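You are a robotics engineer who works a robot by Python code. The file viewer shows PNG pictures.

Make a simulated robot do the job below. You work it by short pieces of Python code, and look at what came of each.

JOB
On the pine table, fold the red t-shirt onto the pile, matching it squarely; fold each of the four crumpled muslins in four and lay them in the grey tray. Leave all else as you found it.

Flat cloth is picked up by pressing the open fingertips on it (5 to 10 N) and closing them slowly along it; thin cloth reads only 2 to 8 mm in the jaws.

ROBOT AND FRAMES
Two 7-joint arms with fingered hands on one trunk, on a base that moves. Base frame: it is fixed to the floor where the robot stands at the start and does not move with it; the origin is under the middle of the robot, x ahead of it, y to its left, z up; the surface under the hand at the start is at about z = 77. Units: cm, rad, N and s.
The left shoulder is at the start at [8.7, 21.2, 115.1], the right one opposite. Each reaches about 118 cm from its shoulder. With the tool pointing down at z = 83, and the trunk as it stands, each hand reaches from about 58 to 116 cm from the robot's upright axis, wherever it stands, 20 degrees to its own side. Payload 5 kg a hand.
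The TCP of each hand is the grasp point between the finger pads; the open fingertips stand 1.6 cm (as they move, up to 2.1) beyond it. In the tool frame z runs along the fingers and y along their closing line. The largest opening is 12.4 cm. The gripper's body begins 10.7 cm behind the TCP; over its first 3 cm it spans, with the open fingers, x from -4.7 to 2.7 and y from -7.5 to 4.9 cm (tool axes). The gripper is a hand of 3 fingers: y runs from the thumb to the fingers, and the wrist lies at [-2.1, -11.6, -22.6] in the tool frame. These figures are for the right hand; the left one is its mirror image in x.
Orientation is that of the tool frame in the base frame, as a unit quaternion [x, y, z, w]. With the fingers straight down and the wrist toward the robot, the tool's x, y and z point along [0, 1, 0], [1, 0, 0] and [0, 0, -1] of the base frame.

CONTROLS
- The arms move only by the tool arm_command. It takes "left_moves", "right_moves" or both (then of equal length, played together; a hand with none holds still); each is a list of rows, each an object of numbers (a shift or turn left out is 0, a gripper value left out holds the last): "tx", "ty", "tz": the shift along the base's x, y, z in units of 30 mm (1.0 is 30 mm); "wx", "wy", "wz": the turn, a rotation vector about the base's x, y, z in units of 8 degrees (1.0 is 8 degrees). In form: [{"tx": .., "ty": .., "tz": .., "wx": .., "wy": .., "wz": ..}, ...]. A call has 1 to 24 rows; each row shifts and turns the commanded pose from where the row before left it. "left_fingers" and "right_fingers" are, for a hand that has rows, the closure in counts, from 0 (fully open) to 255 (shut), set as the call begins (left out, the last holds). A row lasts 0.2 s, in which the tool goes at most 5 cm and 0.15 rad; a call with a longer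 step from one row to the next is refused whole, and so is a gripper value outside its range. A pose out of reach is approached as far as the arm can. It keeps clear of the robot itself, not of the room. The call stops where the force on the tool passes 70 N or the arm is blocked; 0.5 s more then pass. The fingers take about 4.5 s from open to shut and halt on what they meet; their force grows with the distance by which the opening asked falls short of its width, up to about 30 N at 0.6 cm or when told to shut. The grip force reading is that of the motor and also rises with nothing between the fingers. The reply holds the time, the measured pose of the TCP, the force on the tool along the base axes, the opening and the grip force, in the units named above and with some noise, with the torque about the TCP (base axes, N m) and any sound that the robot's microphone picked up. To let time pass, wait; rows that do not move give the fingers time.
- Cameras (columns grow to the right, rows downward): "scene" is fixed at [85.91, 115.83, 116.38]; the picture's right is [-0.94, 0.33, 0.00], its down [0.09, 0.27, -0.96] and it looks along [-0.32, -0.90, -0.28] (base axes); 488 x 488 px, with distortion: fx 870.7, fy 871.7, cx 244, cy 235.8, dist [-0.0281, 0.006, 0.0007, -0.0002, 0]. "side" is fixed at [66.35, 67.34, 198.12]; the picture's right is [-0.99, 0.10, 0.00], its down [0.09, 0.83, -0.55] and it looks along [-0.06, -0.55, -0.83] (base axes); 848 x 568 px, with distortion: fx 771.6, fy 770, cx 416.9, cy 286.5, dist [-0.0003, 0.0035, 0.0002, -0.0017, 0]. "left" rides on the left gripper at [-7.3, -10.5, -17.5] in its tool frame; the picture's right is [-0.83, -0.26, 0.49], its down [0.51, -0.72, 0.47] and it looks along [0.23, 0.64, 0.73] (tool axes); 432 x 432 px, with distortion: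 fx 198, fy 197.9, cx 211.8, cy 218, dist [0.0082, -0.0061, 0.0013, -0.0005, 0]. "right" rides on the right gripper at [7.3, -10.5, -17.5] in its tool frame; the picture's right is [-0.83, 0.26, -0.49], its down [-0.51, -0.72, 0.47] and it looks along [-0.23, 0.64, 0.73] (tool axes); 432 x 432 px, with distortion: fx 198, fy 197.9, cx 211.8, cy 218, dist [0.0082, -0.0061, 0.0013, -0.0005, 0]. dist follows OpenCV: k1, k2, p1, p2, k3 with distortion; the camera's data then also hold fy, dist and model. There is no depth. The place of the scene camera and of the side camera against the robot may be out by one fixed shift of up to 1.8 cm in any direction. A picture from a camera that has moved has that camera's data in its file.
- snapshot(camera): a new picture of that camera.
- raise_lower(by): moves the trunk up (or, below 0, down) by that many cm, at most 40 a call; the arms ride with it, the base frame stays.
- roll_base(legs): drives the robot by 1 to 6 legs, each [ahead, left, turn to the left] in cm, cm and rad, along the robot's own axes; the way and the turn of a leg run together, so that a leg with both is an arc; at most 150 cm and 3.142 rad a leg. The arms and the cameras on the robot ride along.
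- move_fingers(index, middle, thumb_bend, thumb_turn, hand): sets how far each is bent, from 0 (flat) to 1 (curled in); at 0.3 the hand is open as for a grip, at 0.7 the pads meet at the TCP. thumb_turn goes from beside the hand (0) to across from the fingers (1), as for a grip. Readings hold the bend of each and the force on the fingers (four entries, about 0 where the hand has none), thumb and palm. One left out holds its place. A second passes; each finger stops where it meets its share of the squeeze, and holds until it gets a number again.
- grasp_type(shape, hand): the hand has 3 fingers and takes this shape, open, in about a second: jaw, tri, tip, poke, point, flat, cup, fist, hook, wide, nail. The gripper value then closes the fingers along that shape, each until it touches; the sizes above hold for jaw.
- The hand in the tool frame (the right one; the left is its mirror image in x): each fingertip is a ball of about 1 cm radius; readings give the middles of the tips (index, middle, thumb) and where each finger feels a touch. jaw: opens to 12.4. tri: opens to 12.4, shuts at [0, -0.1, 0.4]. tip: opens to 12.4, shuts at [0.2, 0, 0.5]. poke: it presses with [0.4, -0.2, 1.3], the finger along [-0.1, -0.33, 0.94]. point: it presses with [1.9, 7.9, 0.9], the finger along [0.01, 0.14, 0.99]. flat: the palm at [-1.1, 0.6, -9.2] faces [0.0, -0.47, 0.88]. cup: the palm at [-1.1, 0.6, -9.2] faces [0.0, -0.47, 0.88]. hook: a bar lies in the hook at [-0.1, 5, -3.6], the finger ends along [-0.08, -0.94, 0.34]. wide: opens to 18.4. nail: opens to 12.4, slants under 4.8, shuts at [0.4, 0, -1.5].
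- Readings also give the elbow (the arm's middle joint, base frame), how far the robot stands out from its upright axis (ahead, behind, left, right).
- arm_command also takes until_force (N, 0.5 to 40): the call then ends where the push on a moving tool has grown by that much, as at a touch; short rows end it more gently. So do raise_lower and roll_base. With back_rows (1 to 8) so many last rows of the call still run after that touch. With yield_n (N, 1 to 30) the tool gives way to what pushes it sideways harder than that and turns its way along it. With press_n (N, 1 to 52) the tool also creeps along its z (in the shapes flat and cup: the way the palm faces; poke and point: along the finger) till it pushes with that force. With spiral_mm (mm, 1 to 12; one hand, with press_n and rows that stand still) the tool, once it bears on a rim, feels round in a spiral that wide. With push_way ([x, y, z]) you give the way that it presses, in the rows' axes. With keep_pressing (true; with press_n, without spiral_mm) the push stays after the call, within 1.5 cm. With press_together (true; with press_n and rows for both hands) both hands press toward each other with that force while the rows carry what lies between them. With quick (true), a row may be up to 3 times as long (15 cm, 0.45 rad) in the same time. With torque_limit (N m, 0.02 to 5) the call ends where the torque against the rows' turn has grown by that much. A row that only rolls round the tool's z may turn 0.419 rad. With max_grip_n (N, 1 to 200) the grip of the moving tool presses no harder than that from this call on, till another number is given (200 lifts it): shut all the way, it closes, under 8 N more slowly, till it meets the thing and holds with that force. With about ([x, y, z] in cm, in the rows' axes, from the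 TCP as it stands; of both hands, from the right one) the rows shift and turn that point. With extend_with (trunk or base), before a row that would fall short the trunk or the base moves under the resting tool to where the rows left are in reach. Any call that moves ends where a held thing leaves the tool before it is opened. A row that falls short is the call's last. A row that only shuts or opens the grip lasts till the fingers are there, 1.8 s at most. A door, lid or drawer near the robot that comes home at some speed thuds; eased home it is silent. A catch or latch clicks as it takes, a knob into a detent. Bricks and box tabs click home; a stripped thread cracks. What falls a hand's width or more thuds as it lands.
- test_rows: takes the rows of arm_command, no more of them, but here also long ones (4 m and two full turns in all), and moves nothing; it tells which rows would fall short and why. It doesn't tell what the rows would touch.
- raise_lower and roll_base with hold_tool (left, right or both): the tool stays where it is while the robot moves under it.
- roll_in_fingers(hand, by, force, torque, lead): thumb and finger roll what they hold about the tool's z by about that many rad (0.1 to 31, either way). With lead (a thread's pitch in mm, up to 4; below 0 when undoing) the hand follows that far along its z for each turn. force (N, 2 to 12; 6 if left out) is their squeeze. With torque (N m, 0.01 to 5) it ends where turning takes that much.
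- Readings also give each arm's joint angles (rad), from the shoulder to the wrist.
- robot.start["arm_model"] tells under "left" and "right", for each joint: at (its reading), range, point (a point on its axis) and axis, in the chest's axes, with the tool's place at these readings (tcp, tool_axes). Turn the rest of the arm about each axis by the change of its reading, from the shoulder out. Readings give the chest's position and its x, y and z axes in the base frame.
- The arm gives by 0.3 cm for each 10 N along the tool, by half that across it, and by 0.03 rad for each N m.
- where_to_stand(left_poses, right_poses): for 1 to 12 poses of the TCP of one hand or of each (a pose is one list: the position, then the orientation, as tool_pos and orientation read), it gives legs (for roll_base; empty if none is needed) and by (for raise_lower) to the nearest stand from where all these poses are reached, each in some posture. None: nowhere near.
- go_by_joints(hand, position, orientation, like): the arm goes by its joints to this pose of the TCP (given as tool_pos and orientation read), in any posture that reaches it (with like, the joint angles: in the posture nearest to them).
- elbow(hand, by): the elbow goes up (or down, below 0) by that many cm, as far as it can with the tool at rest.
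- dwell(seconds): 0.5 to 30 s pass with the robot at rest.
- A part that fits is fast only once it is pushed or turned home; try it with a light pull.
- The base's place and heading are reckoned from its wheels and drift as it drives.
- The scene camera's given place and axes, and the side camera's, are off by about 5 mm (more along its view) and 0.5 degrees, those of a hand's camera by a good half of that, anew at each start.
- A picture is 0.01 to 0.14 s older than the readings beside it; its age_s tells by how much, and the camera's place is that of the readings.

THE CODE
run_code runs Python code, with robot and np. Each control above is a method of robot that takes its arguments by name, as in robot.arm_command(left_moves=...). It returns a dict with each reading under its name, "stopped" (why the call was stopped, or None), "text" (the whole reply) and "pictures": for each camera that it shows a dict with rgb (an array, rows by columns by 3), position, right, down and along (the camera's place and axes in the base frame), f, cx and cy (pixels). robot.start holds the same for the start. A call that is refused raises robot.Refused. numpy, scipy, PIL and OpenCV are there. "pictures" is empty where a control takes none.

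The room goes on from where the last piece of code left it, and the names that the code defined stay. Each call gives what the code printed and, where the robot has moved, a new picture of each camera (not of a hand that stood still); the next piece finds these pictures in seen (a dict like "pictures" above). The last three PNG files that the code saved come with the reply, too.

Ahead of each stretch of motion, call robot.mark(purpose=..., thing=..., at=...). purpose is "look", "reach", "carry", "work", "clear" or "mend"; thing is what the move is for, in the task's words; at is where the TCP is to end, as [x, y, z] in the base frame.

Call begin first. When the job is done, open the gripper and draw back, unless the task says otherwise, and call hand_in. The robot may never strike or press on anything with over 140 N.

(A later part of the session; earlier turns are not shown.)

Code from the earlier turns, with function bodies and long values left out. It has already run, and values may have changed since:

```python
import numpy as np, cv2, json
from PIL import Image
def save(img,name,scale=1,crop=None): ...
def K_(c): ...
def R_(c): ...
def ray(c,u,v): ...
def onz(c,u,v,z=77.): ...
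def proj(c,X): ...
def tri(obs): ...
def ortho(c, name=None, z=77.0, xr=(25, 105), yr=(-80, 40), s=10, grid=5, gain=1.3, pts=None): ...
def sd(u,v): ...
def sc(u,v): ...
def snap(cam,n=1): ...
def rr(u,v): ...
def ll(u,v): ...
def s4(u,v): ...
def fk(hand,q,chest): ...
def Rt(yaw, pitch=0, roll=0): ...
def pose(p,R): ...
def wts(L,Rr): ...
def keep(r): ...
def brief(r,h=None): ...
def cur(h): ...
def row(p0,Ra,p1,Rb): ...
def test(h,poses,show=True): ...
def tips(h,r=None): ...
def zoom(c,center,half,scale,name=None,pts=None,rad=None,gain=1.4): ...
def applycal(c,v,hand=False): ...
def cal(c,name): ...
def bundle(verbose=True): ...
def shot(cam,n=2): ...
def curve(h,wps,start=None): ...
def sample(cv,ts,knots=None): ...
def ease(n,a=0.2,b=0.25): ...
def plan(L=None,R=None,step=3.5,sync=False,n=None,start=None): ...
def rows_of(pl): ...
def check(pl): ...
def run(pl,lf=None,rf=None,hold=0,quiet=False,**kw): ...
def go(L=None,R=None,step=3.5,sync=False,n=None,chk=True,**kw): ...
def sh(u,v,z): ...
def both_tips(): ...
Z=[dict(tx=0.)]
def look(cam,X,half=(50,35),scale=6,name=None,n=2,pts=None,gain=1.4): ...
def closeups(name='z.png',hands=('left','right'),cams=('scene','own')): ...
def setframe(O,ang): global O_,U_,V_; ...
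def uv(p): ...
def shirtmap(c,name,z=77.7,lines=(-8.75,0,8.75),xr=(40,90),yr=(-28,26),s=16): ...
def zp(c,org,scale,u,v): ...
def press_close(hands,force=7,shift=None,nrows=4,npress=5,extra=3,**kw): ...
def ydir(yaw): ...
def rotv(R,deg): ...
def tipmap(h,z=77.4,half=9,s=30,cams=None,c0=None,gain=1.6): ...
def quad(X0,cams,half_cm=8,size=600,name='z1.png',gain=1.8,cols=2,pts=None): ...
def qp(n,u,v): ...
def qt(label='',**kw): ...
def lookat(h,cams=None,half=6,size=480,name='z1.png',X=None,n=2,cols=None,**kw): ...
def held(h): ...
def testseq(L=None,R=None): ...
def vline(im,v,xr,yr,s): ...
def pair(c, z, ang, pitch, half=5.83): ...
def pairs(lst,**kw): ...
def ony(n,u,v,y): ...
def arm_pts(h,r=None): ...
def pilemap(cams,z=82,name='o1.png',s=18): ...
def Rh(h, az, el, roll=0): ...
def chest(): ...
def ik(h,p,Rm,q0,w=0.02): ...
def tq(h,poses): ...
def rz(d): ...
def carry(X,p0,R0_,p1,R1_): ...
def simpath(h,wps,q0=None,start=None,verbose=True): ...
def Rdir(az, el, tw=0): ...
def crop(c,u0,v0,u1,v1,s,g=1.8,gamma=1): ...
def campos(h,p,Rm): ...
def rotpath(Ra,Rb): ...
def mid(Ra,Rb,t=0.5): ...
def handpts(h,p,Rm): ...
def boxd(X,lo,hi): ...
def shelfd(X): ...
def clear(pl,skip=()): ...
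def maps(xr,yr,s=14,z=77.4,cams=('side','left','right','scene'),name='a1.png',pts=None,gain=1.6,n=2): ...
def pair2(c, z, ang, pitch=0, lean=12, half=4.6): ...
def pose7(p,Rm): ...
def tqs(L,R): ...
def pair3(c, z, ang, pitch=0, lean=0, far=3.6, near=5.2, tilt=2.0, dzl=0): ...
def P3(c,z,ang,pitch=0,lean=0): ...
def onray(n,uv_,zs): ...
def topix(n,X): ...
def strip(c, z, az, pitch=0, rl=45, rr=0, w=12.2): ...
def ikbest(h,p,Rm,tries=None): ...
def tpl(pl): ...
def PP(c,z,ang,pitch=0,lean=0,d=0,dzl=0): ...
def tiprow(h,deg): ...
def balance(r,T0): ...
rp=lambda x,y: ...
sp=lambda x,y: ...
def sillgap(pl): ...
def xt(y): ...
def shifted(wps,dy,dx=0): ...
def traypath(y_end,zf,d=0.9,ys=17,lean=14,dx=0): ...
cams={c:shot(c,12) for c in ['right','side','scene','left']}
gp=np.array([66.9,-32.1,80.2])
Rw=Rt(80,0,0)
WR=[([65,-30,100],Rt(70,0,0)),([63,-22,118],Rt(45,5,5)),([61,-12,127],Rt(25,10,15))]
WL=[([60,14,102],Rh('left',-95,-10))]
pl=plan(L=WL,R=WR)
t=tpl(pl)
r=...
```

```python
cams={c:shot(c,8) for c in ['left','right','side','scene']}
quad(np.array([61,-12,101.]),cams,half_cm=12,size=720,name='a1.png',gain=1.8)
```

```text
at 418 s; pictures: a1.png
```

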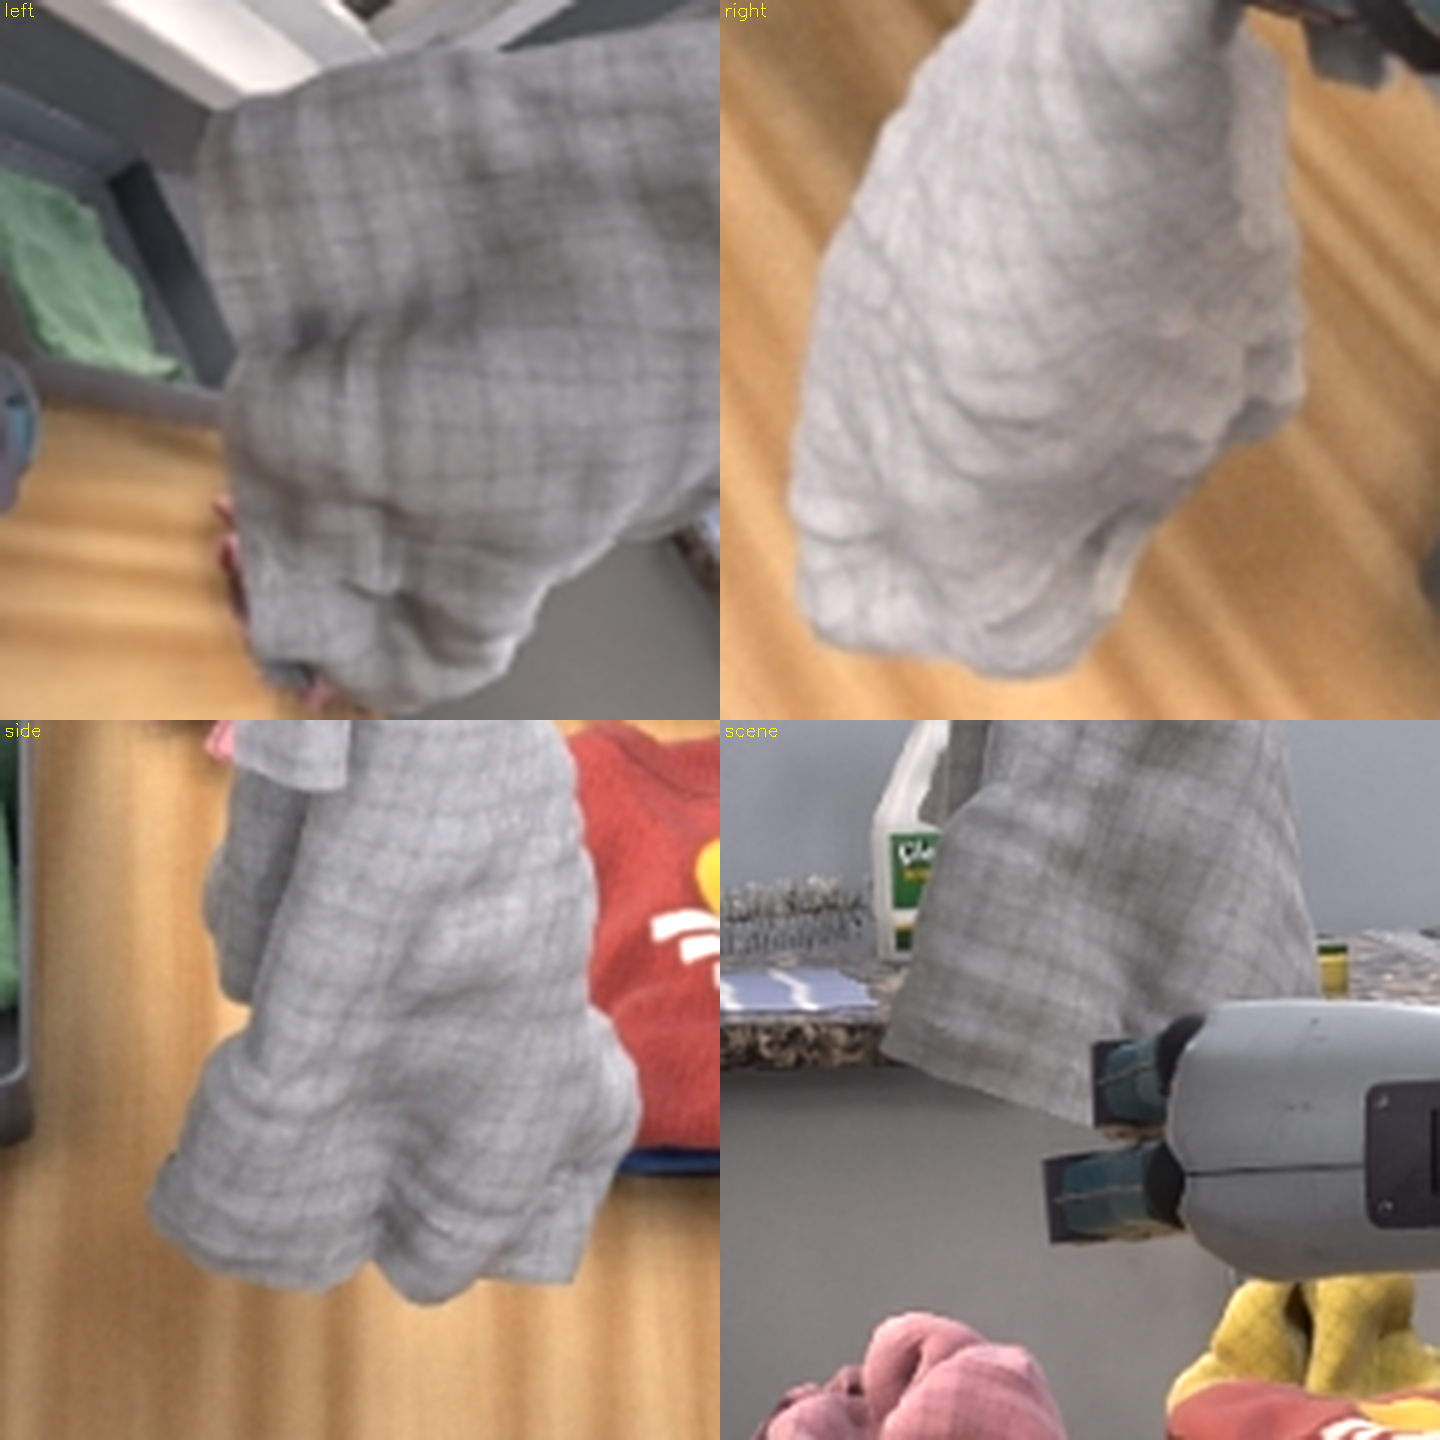

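```python
Image.fromarray(np.hstack([crop(cams['side'],345,70,445,200,6,2.0),crop(cams['left'],332,160,432,290,6,1.6),crop(cams['right'],150,220,250,350,6,2.0)])).save('a2.png')
```

```text
at 418 s; pictures: a2.png
```

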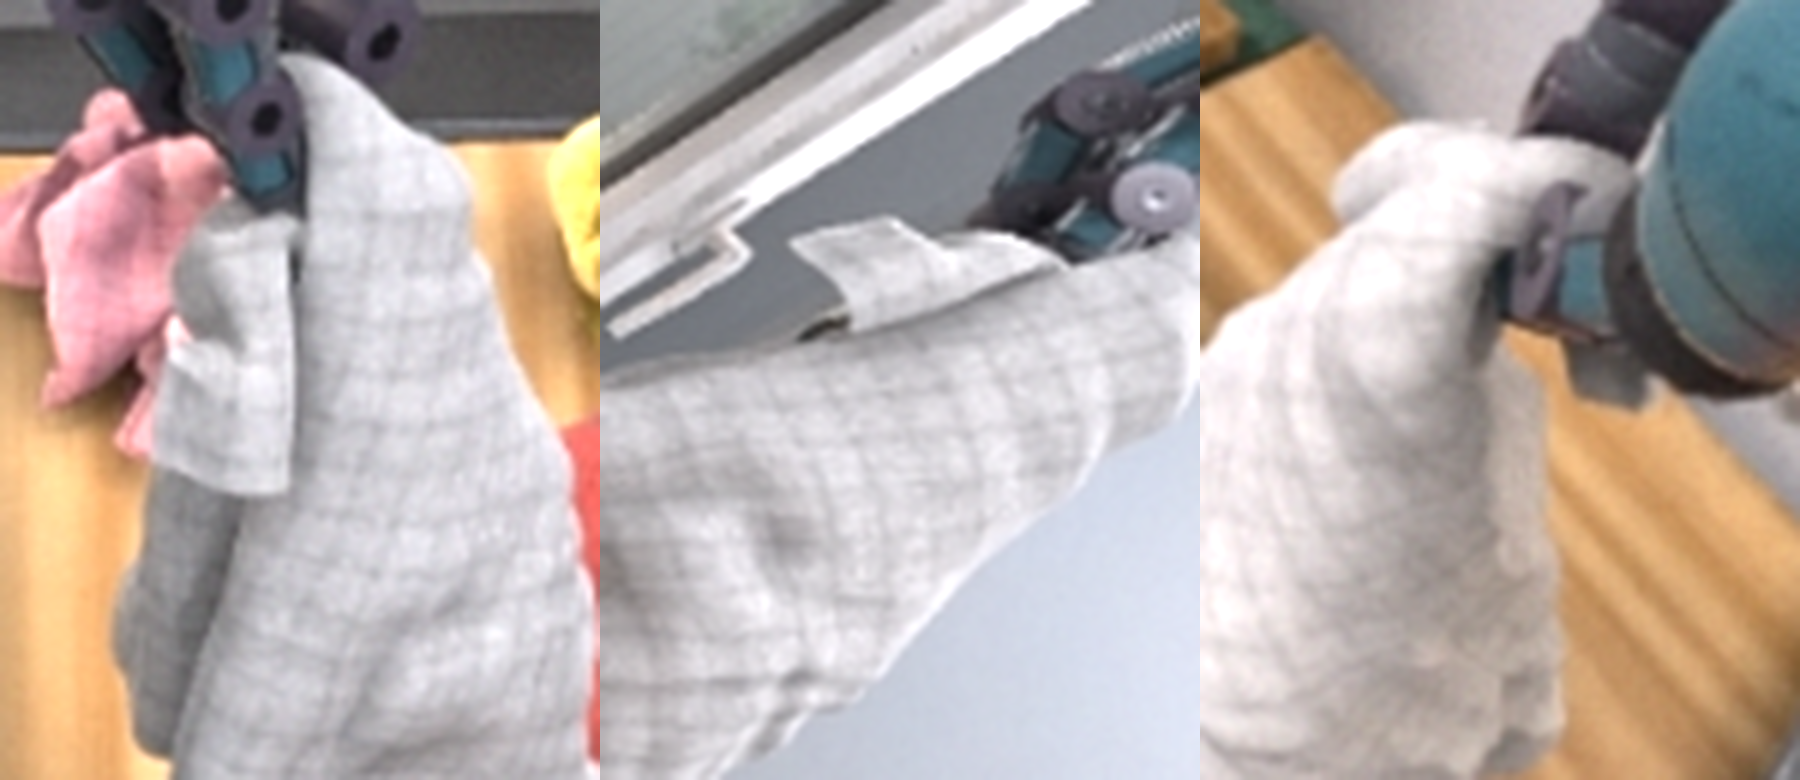

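```python
K2=qt('K2',side=(575,1282),left=(268,683))
K1=qt('K1',side=(150,1205),left=(207,125),scene=(880,1052))
quad(K2+[0,0,2],cams,half_cm=6,size=640,name='a1.png',gain=2.2,pts=np.array([K2]))
```

```text
K2 [54.05 -7.8  94.87] [0.26 0.26]
K1 [ 68.39  -6.48 102.34] [0.26 0.65 0.47]
at 418 s; pictures: a1.png
```

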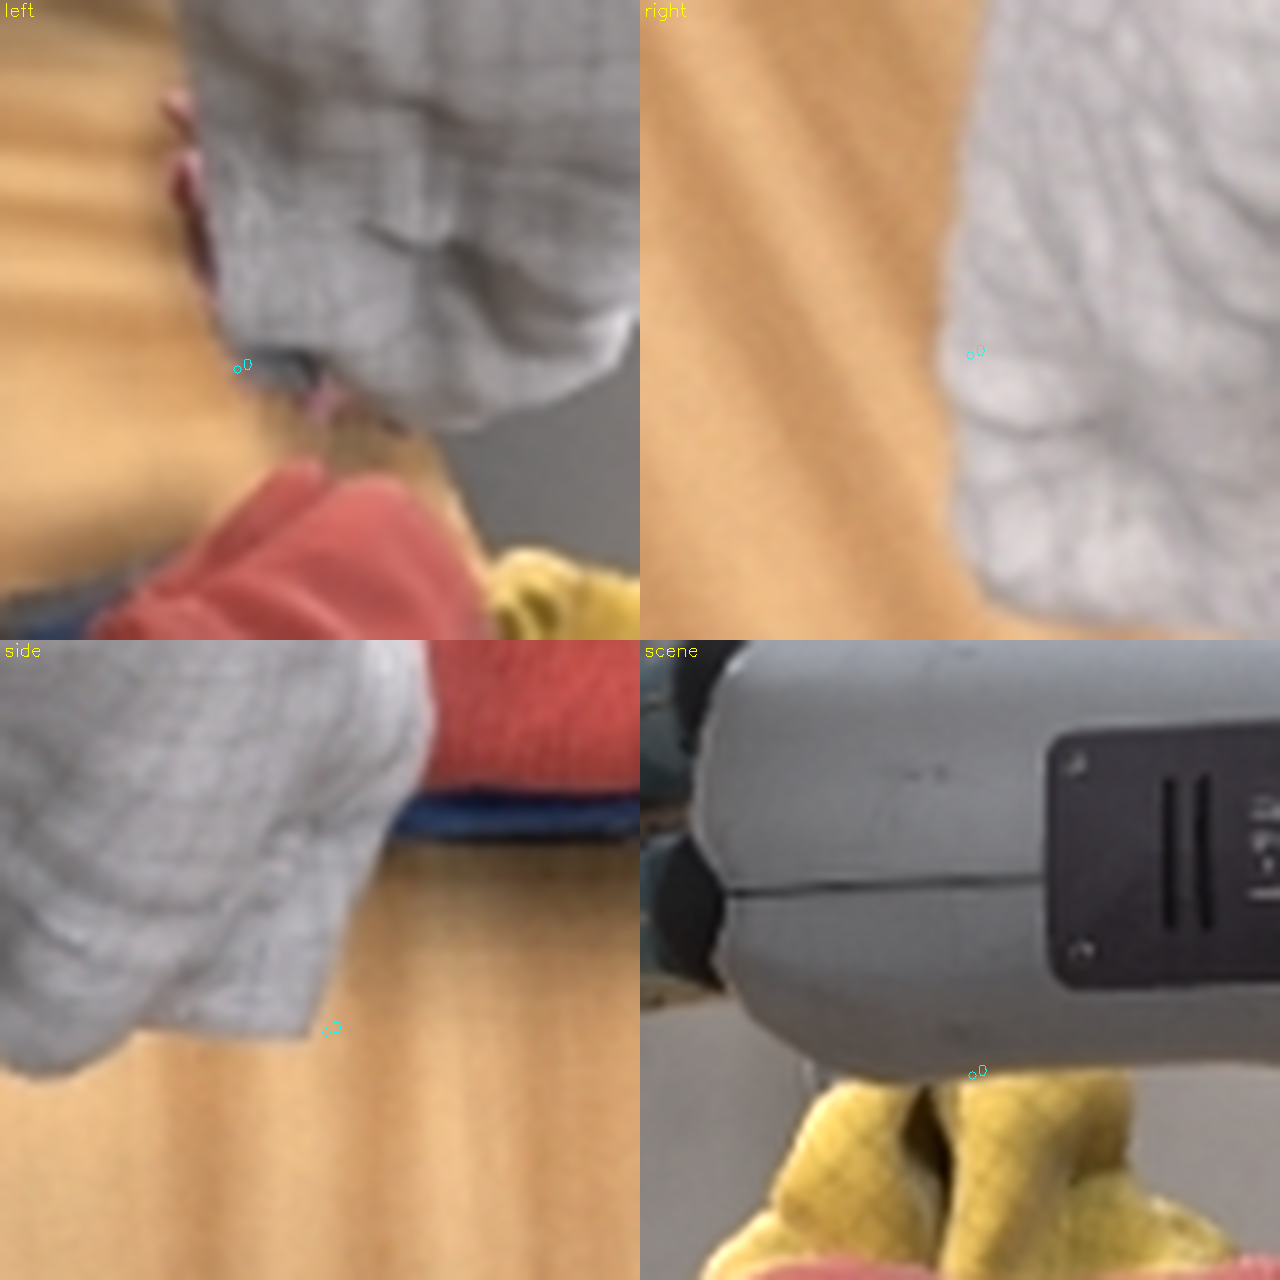

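```python
def epi(n1,p1,n2,zs):
    c,u,v=qp(n1,*p1)
    return [(onz(c,u,v,z).round(1).tolist(),topix(n2,onz(c,u,v,z)).tolist()) for z in zs]
K2=qt('K2',side=(308,1038),left=(228,345))
print('e1a',epi('side',(350,915),'left',(95,96,97,98,99,100)))
print('e1b',epi('side',(400,820),'left',(97,98,99,100,101,102)))
print('e1c',epi('side',(433,720),'left',(97,99,101,103,105)))
print('e2a',epi('side',(135,1030),'left',(94,95,96,97,98)))
print('e2b',epi('side',(40,1078),'left',(95,96,97,98,99,100)))
```

```text
K2 [54.44 -7.58 95.  ] [0.01 0.01]
e1a [([53.3, -10.3, 95.0], [315.0, 396.0]), ([53.4, -9.6, 96.0], [341.0, 373.0]), ([53.5, -8.8, 97.0], [369.0, 349.0]), ([53.7, -8.1, 98.0], [398.0, 324.0]), ([53.8, -7.4, 99.0], [428.0, 298.0]), ([53.9, -6.6, 100.0], [460.0, 270.0])]
e1b [([52.4, -10.9, 97.0], [440.0, 407.0]), ([52.5, -10.2, 98.0], [470.0, 383.0]), ([52.6, -9.4, 99.0], [500.0, 358.0]), ([52.8, -8.6, 100.0], [532.0, 332.0]), ([52.9, -7.9, 101.0], [566.0, 305.0]), ([53.0, -7.1, 102.0], [601.0, 276.0])]
e1c [([51.4, -13.2, 97.0], [504.0, 446.0]), ([51.7, -11.7, 99.0], [564.0, 399.0]), ([52.0, -10.1, 101.0], [629.0, 348.0]), ([52.3, -8.5, 103.0], [701.0, 292.0]), ([52.6, -6.9, 105.0], [780.0, 230.0])]
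e2a [([57.5, -8.8, 94.0], [141.0, 198.0]), ([57.6, -8.1, 95.0], [164.0, 174.0]), ([57.7, -7.4, 96.0], [188.0, 148.0]), ([57.8, -6.7, 97.0], [213.0, 122.0]), ([57.8, -5.9, 98.0], [240.0, 94.0])]
e2b [([59.5, -7.2, 95.0], [103.0, 80.0]), ([59.5, -6.5, 96.0], [126.0, 54.0]), ([59.6, -5.8, 97.0], [150.0, 27.0]), ([59.6, -5.0, 98.0], [175.0, -2.0]), ([59.7, -4.3, 99.0], [201.0, -32.0]), ([59.8, -3.6, 100.0], [229.0, -63.0])]
at 418 s; pictures: none, as the robot has not moved
```

```python
def unit(v): v=np.array(v,float); return v/np.linalg.norm(v)
def cornerpose(h,K,ez,eu,dz=1.8,du=1.9,w=0.5):
    # ez: edge along the fingers; eu: edge on the camera side (the future top edge)
    ez,eu=unit(ez),unit(eu); b=unit(ez+eu); d=unit(ez-eu); z=unit(b+d); u=unit(b-d)
    x=u if h=='right' else -u
    return np.array(K)+dz*z+du*u,np.stack([x,np.cross(z,x),z],1)
g,Rg=cornerpose('left',K2,[-1.5,-2.4,1.9],[3.3,0.5,1.5]); print(g,Rg.round(2))
pre=g-6*Rg[:,2]; print(pre)
for f in (1,0.75):
    Rq=mid(Rh('left',-110,20),Rg,f); print(f,tq('left',[(g-6*Rq[:,2],Rq),(g,Rq)])); simpath('left',[(g-6*Rq[:,2],Rq),(g,Rq)])
    print([(n,X.round(0).tolist()) for X,r_,n in handpts('left',g-6*Rq[:,2],Rq)])
```

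```text
[55.49585716 -8.76667167 97.08013846] [[-0.87  0.38 -0.33]
 [-0.04 -0.71 -0.7 ]
 [-0.5  -0.6   0.63]]
[57.46022127 -4.53891526 93.30292396]
1 OK
l [57.5 -4.5 93.3] e=0.00 q [ 0.76  0.72 -1.09  1.33  2.85 -1.15  0.52] elb [ 24.  38. 104.] wr [59. 19. 85.]
l [55.5 -8.8 97.1] e=0.00 q [ 0.75  0.74 -1.1   1.5   2.84 -1.02  0.56] elb [ 23.  39. 105.] wr [57. 15. 89.]
[('cam', [66.0, 16.0, 92.0]), ('wrist', [59.0, 20.0, 85.0]), ('base', [60.0, 12.0, 86.0]), ('body', [60.0, 5.0, 86.0]), ('knuckle', [61.0, -2.0, 86.0]), ('thumb', [58.0, 3.0, 92.0])]
0.75 OK
l [57.6 -4.3 93.7] e=0.00 q [ 0.7   0.73 -1.01  1.38  2.85 -1.07  0.31] elb [ 22.  39. 104.] wr [57. 20. 85.]
l [55.5 -8.8 97.1] e=0.00 q [ 0.69  0.74 -1.02  1.53  2.84 -0.93  0.34] elb [ 21.  39. 104.] wr [55. 15. 89.]
[('cam', [63.0, 17.0, 94.0]), ('wrist', [57.0, 20.0, 85.0]), ('base', [60.0, 12.0, 87.0]), ('body', [61.0, 5.0, 87.0]), ('knuckle', [62.0, -1.0, 87.0]), ('thumb', [57.0, 3.0, 93.0])]
at 418 s; pictures: scene, side
```

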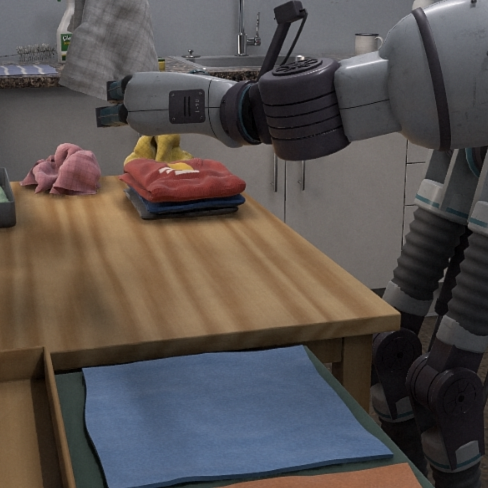

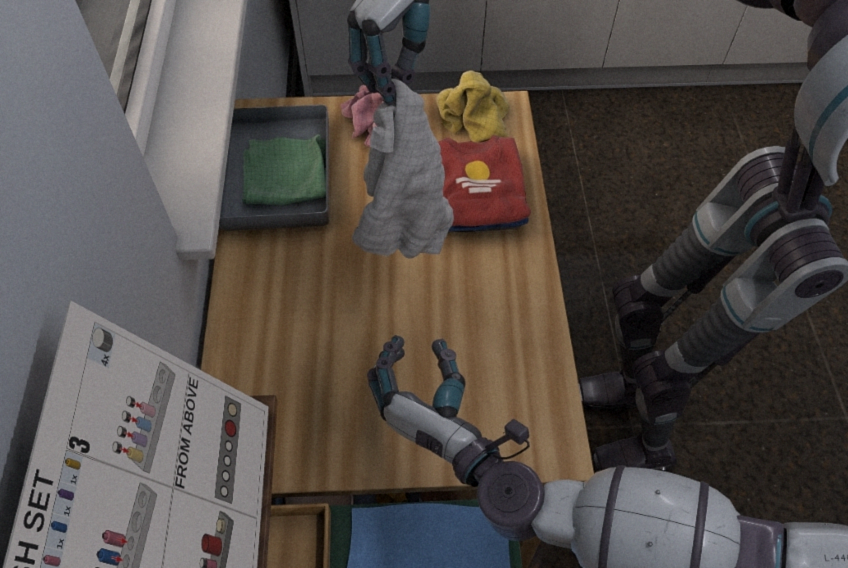

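```python
pR,RR=cur('right'); up=np.array([0,0,7.]); g=g+up; Kp=K2+up
Rg=mid(Rh('left',-110,20),Rg,0.85); pre=g-6.5*Rg[:,2]
pl=plan(L=[(pre,Rg)],R=[(pR+up,RR)],step=2.5); t=tpl(pl); print(t); clear(pl)
robot.mark(purpose='reach',thing='corner of the white muslin',at=[float(v) for v in g])
if t=='OK':
    r=run(pl,hold=2); print(r['left_joint angles'], r['right_joint angles'])
    for _ in range(2): shot('scene',3)
    quad(g,{c:shot(c,4) for c in ['left','right','side','scene']},half_cm=8,size=640,name='a1.png',gain=2.0,pts=np.array([g,Kp]))
```

```text
OK
left {'table': (7.4, 'wrist', 10)}
right {}
t=420.9 stop=None 
 l p=[57.74, -4.05, 100.27] F=[0.3, 1.3, 0.1] open=3.80 gf=0.2 ff=[0.0, 0.1, 0.0, 0.0, 0.1, 0.0] elb=[17.0, 36.0, 100.0] 
 r p=[61.07, -12.02, 134.02] F=[-0.5, 0.1, -0.1] open=0.00 gf=30.1 ff=[0.0, 0.1, 0.0, 0.0, 0.0, 0.1] elb=[32.0, -66.0, 154.0]
[0.524, 0.642, -0.609, 1.511, 2.496, -1.131, 0.728] [2.344, 0.824, -1.855, 2.103, 1.443, -0.789, 1.075]
at 421 s; pictures: scene, right, left, side, a1.png
```

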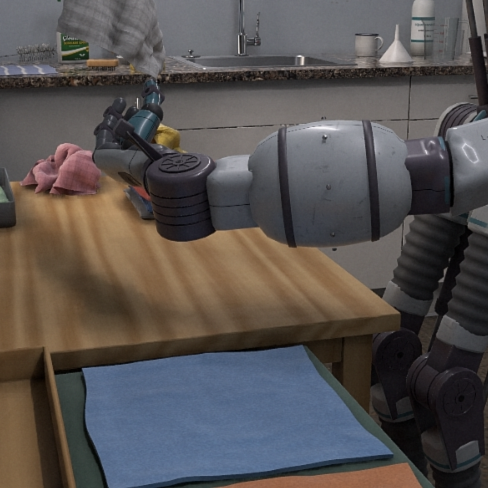

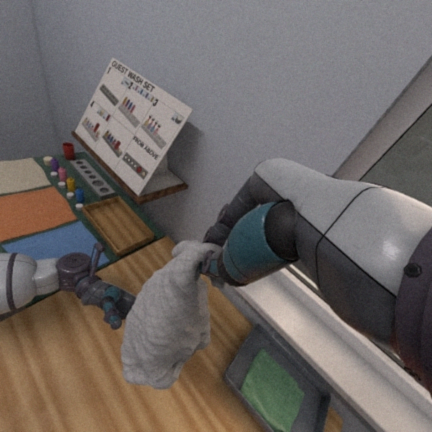

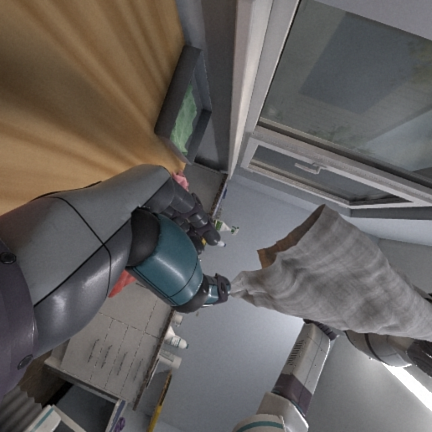

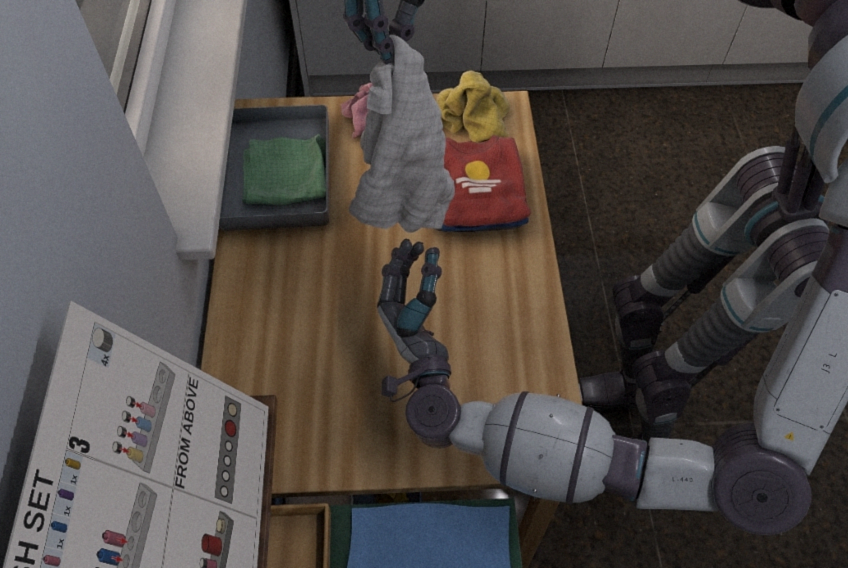

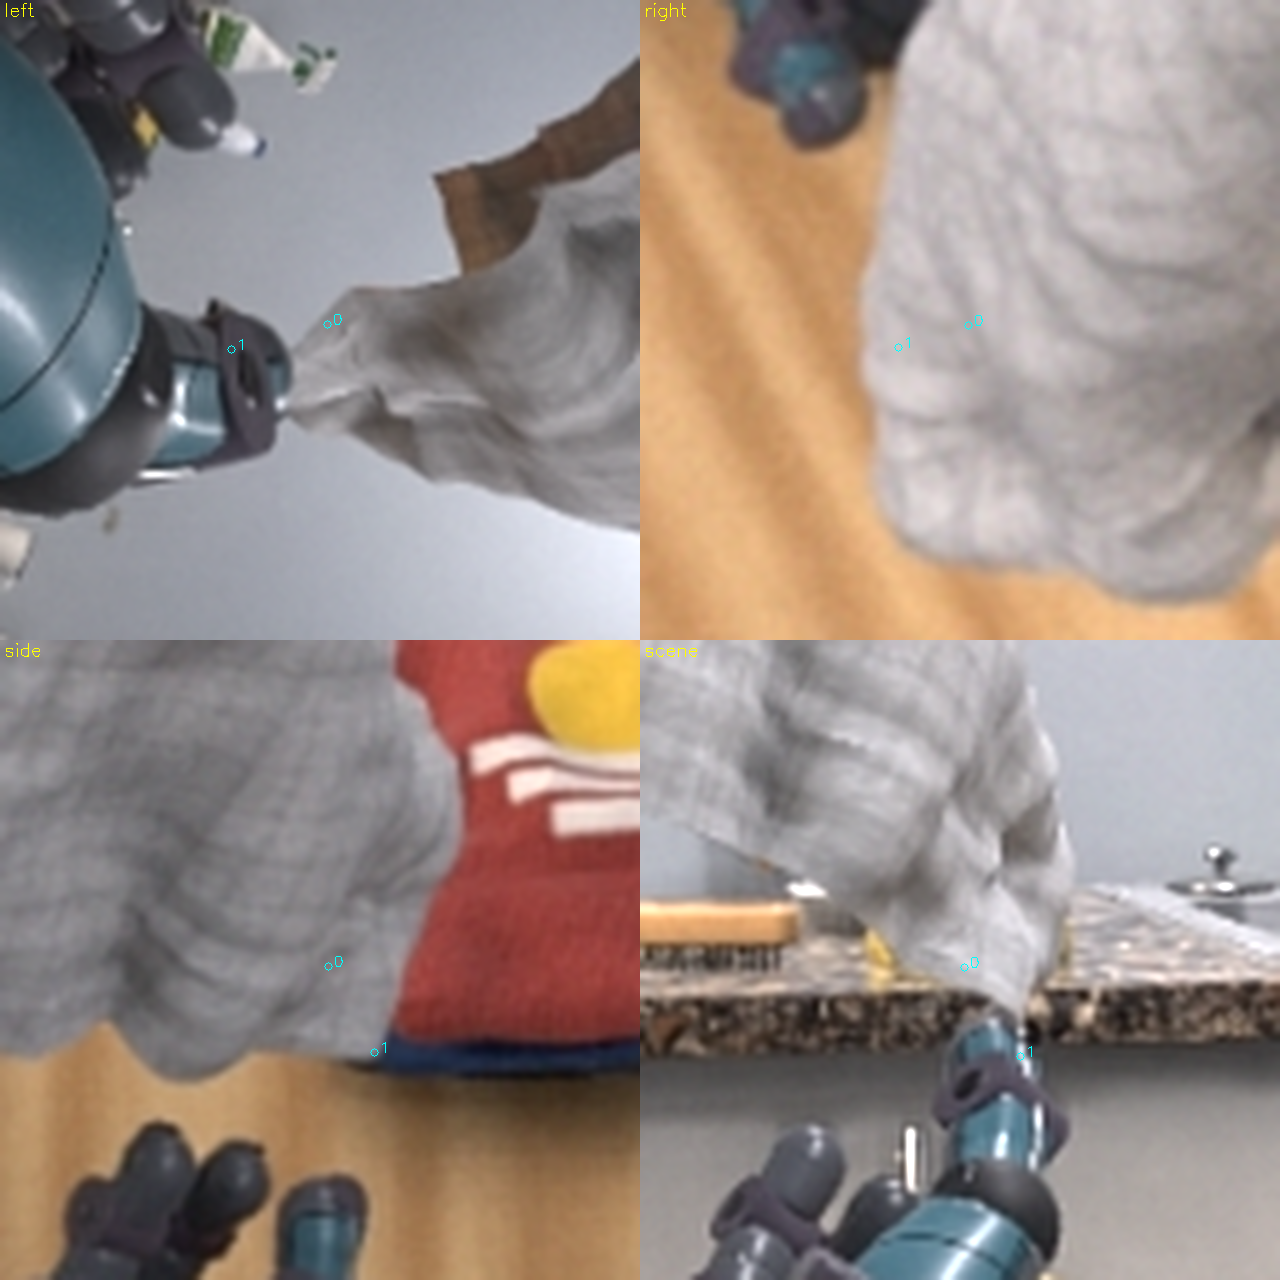

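```python
K=qt('K',side=(378,1060),scene=(1022,1020),left=(275,412))
P2=qt('e2',scene=(905,965),side=(245,1050),left=(355,288))
P1=qt('e1',scene=(1062,945),side=(410,950),left=(350,435))
P1b=qt('e1b',scene=(1074,865),side=(460,830),left=(432,482))
g_,Rg_=cornerpose('left',K,P1b-K,P2-K); print(g_,Rg_.round(2),np.degrees(np.arccos(unit(P1b-K)@unit(P2-K)))); print(Rg.round(2)); print(((np.array([K,P1,P1b,P2])-g_)@Rg).round(1))
```

```text
K [ 54.44  -6.22 103.18] [0.17 0.32 0.39]
e2 [ 57.58  -6.32 104.14] [0.26 0.25 0.32]
e1 [ 53.41  -8.01 105.09] [0.51 0.24 0.36]
e1b [ 52.39  -9.57 107.4 ] [0.97 0.38 0.77]
[ 55.67826222  -7.3919456  105.16576187] [[-0.94  0.15 -0.31]
 [ 0.06 -0.81 -0.59]
 [-0.33 -0.57  0.75]] 96.21693340217136
[[-0.79  0.5  -0.35]
 [-0.11 -0.67 -0.73]
 [-0.6  -0.54  0.59]]
[[ 2.  -0.3 -1.6]
 [ 1.9 -0.7  1.2]
 [ 1.5 -1.4  4. ]
 [-1.   0.8 -2. ]]
at 421 s; pictures: none, as the robot has not moved
```

```python
Rg2=mid(Rg,Rg_,0.5); g=g_.copy()
r=go(L=[(g-3.5*Rg2[:,2],Rg2),(g,Rg2)],step=1.8)
quad(g,{c:shot(c,3) for c in ['left','side','scene']},half_cm=6,size=560,name='a1.png',gain=2.0,pts=tips('left'),cols=3)
```

```text
t=422.7 stop=None 
 l p=[55.7, -7.45, 105.15] F=[-0.1, 1.0, 0.0] open=3.80 gf=0.1 ff=[0.0, 0.0, 0.0, 0.0, 0.1, 0.0] elb=[18.0, 35.0, 99.0]
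at 423 s; pictures: scene, left, side, a1.png
```

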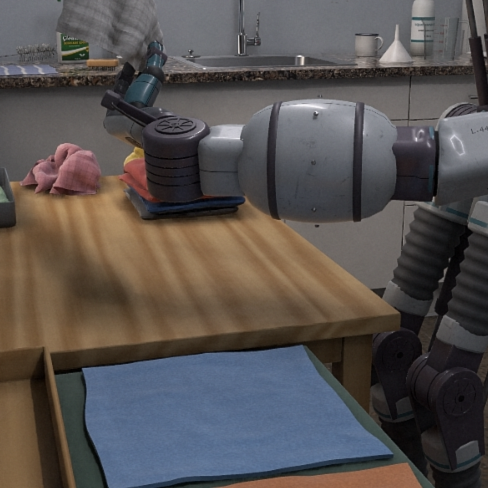

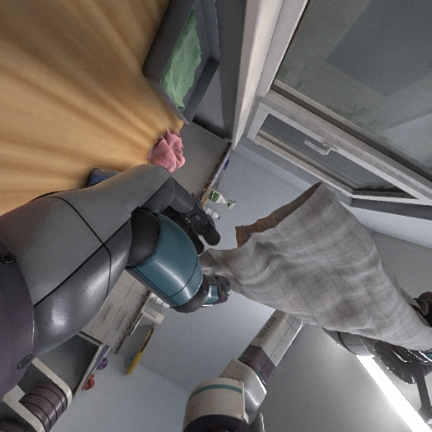

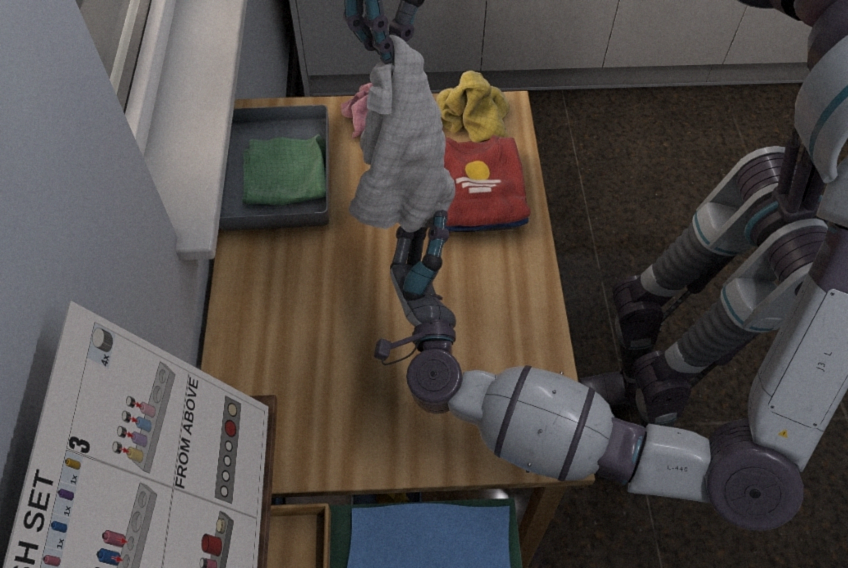

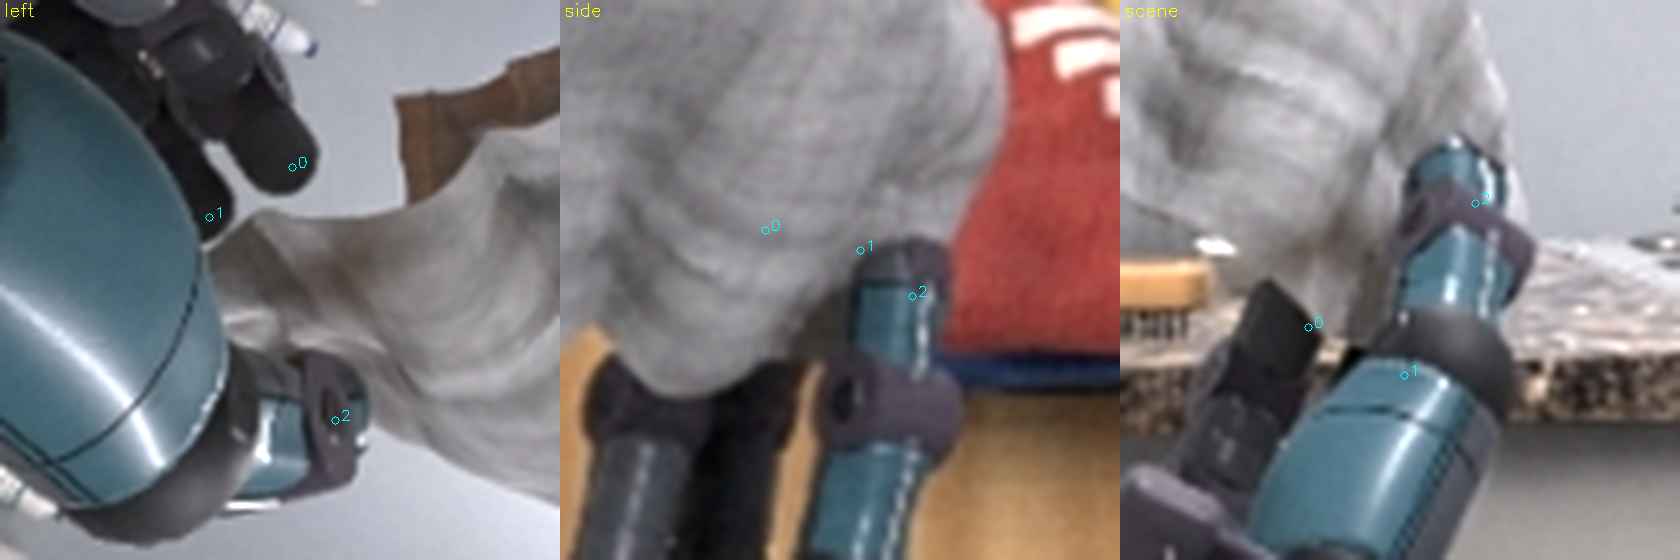

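```python
r=keep(robot.arm_command(left_moves=Z,left_fingers=255)); brief(r,'left'); print(r['left_fingertips'])
WL1=[([57,-4,112],Rh('left',-105,5,20)),([59,-3,121],Rh('left',-100,-35))]
WR1=[([61,-21,129],Rt(20,5,22)),([61,-26,117],Rt(15,0,35))]
WL2=[([60,-5,128],Rt(0,8,-15))]
WR2=[([60,-31,109],Rh('right',102,-35)),([58,-29,102],Rh('right',98,-10))]
pl=plan(L=WL1+WL2,R=WR1+WR2) ; print(tpl(pl)); clear(pl)
pl=plan(L=WL1,R=WR1,sync=True); t=tpl(pl); print(t,np.round(np.linalg.norm(pl['left'][0]-pl['right'][0],axis=1),1))
```

```text
t=425.4 stop=None 
 l p=[55.71, -7.43, 105.15] F=[-0.1, 1.6, 0.1] open=0.00 gf=29.8 ff=[0.0, 0.0, 0.0, 0.0, 0.0, 0.0] elb=[18.0, 35.0, 99.0]
[[-0.87, 0.29, 0.56], [1.69, 0.21, 0.51], [0.18, -0.89, 0.44]]
OK
left {}
right {}
OK [29.7 29.8 29.8 29.6 29.3 28.8 28.2 27.5 26.8 26.  25.3 24.7 24.1 23.2
 22.3 21.7 21.9 22.5 23.1 23.4]
at 426 s; pictures: scene, left, side
```

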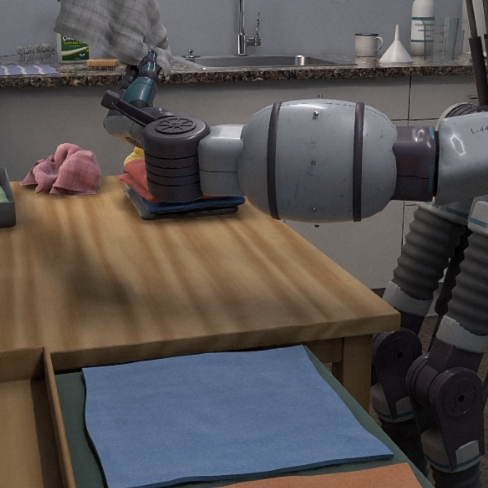

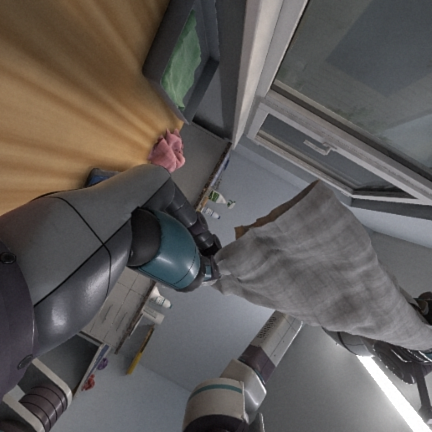

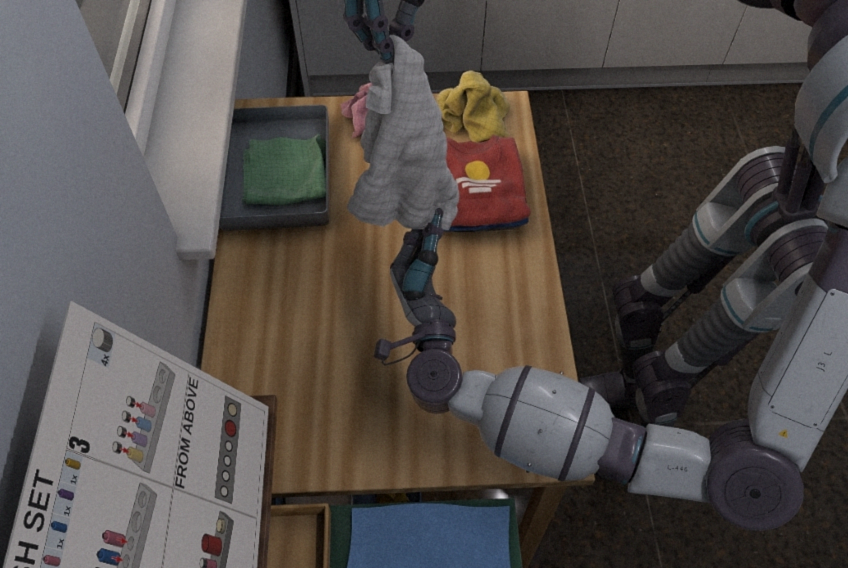

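```python
import inspect
print(cur('left'), cur('right'))
print(WL1, WR1, WL2, WR2)
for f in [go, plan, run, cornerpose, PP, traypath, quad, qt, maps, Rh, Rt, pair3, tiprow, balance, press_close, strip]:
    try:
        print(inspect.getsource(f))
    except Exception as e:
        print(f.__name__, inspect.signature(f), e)
```

```text
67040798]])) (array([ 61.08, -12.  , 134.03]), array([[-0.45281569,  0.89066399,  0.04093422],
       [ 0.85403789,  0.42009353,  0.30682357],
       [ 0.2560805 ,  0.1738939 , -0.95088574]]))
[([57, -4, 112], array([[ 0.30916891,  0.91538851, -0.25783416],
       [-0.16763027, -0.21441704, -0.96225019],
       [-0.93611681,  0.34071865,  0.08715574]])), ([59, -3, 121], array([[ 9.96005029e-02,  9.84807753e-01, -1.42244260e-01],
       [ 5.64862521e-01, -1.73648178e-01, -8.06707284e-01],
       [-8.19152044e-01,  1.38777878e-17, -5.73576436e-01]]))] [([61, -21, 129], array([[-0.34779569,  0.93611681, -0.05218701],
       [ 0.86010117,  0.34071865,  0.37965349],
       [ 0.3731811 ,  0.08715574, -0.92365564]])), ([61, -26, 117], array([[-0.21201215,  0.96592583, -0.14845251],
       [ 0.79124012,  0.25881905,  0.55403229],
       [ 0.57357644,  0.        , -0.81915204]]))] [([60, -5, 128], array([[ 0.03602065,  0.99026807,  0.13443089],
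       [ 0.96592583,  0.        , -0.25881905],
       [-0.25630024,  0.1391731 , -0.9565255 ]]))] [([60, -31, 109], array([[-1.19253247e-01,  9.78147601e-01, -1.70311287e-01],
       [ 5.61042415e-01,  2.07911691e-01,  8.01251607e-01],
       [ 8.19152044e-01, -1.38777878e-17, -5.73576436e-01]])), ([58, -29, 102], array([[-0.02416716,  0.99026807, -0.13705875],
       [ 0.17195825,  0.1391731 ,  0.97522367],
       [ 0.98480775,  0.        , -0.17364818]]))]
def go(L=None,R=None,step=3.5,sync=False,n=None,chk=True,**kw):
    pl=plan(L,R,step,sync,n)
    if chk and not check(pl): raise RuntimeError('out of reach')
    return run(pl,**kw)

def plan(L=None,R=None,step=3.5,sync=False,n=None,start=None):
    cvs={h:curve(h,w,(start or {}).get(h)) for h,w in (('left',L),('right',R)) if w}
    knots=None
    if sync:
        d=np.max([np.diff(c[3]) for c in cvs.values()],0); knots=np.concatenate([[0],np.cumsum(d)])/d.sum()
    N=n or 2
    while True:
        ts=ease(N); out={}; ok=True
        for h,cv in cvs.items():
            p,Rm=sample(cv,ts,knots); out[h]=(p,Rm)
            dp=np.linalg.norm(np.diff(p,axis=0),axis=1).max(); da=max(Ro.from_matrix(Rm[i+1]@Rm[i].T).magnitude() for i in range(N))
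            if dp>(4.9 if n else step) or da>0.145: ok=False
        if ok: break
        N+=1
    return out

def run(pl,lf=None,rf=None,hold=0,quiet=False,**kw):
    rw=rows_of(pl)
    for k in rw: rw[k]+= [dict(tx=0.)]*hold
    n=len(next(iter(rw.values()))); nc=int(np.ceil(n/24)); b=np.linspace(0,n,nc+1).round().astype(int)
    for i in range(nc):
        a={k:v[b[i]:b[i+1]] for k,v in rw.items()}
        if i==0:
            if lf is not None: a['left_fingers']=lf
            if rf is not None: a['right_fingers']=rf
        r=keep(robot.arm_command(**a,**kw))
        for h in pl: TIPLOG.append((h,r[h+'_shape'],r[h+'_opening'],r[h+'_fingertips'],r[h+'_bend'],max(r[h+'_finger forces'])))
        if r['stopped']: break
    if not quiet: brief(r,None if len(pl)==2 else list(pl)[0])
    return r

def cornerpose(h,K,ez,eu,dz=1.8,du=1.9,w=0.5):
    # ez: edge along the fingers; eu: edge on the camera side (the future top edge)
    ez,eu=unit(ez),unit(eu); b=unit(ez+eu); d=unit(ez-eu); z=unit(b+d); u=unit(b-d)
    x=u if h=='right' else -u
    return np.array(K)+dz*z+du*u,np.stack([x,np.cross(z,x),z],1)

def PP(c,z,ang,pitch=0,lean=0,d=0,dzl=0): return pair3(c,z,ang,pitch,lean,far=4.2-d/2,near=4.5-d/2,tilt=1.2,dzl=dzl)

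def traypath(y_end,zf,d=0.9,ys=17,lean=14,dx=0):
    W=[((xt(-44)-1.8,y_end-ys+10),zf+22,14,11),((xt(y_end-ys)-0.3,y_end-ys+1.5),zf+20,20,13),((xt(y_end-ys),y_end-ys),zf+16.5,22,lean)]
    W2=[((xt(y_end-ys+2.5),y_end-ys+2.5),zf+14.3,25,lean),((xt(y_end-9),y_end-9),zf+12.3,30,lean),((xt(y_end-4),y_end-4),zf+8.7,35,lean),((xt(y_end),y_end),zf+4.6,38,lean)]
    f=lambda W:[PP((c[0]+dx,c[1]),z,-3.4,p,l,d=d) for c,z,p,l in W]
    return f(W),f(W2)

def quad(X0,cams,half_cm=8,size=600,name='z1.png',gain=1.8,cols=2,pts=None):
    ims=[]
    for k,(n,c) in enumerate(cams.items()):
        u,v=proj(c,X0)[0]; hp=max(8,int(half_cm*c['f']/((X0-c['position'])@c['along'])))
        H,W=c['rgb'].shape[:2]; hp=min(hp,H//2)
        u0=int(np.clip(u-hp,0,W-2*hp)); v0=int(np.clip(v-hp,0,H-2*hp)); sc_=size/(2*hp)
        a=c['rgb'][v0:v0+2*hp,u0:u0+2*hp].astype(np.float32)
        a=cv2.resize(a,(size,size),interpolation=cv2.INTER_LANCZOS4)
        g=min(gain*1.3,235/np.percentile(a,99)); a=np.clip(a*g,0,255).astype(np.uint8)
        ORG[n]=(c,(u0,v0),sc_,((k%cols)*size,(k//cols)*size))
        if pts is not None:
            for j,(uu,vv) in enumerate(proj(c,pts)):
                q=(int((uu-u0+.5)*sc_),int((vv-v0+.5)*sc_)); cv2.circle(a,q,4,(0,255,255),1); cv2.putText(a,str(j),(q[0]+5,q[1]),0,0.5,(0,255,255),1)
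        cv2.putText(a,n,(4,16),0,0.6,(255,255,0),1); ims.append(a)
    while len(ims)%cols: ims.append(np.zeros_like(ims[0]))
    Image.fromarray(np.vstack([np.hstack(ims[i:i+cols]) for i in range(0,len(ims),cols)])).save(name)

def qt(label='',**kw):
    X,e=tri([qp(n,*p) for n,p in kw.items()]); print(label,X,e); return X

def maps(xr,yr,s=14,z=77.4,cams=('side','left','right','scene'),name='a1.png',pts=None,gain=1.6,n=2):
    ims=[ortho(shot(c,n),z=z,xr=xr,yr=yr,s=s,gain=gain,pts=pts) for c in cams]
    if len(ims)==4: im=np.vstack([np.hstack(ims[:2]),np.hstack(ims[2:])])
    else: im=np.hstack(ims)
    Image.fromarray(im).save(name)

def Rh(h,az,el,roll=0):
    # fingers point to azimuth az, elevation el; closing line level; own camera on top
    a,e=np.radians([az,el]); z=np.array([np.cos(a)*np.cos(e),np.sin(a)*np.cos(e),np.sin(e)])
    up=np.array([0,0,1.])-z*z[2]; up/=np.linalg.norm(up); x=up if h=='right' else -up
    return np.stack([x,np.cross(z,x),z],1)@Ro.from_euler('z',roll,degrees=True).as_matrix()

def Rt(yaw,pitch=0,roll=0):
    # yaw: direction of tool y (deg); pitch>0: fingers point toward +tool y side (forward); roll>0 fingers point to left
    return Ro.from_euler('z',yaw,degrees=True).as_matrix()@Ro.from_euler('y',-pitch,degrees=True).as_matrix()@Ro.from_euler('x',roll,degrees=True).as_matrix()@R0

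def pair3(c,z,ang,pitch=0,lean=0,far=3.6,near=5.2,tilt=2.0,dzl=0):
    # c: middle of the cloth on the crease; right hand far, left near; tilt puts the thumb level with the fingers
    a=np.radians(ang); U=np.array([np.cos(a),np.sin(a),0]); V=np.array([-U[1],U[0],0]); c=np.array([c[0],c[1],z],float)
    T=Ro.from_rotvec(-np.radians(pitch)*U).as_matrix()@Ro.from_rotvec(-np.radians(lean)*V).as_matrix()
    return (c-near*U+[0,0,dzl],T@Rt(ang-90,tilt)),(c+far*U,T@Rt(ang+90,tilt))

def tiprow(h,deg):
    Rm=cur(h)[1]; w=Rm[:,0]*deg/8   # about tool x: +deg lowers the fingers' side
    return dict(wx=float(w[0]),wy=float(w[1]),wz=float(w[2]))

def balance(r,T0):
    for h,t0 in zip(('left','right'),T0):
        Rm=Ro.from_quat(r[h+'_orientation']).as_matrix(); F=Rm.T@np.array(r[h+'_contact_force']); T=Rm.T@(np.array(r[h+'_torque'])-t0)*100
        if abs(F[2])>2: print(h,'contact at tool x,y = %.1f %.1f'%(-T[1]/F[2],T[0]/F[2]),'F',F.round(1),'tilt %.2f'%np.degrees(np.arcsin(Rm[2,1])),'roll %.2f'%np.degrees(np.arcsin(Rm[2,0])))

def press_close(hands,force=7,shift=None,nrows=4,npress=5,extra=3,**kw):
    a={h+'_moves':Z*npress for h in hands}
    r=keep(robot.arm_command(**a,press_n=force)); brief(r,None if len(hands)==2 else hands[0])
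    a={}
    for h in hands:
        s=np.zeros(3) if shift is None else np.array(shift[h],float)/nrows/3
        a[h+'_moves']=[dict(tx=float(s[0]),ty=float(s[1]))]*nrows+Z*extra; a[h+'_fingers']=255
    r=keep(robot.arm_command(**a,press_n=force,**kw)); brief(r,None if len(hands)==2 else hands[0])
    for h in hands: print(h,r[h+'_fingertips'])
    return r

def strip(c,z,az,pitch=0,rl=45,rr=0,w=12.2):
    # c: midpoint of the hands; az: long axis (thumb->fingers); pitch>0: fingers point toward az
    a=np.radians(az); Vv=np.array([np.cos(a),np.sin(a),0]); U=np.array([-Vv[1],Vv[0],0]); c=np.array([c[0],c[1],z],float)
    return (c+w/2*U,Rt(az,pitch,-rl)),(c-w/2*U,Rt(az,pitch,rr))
at 426 s; pictures: none, as the robot has not moved
```

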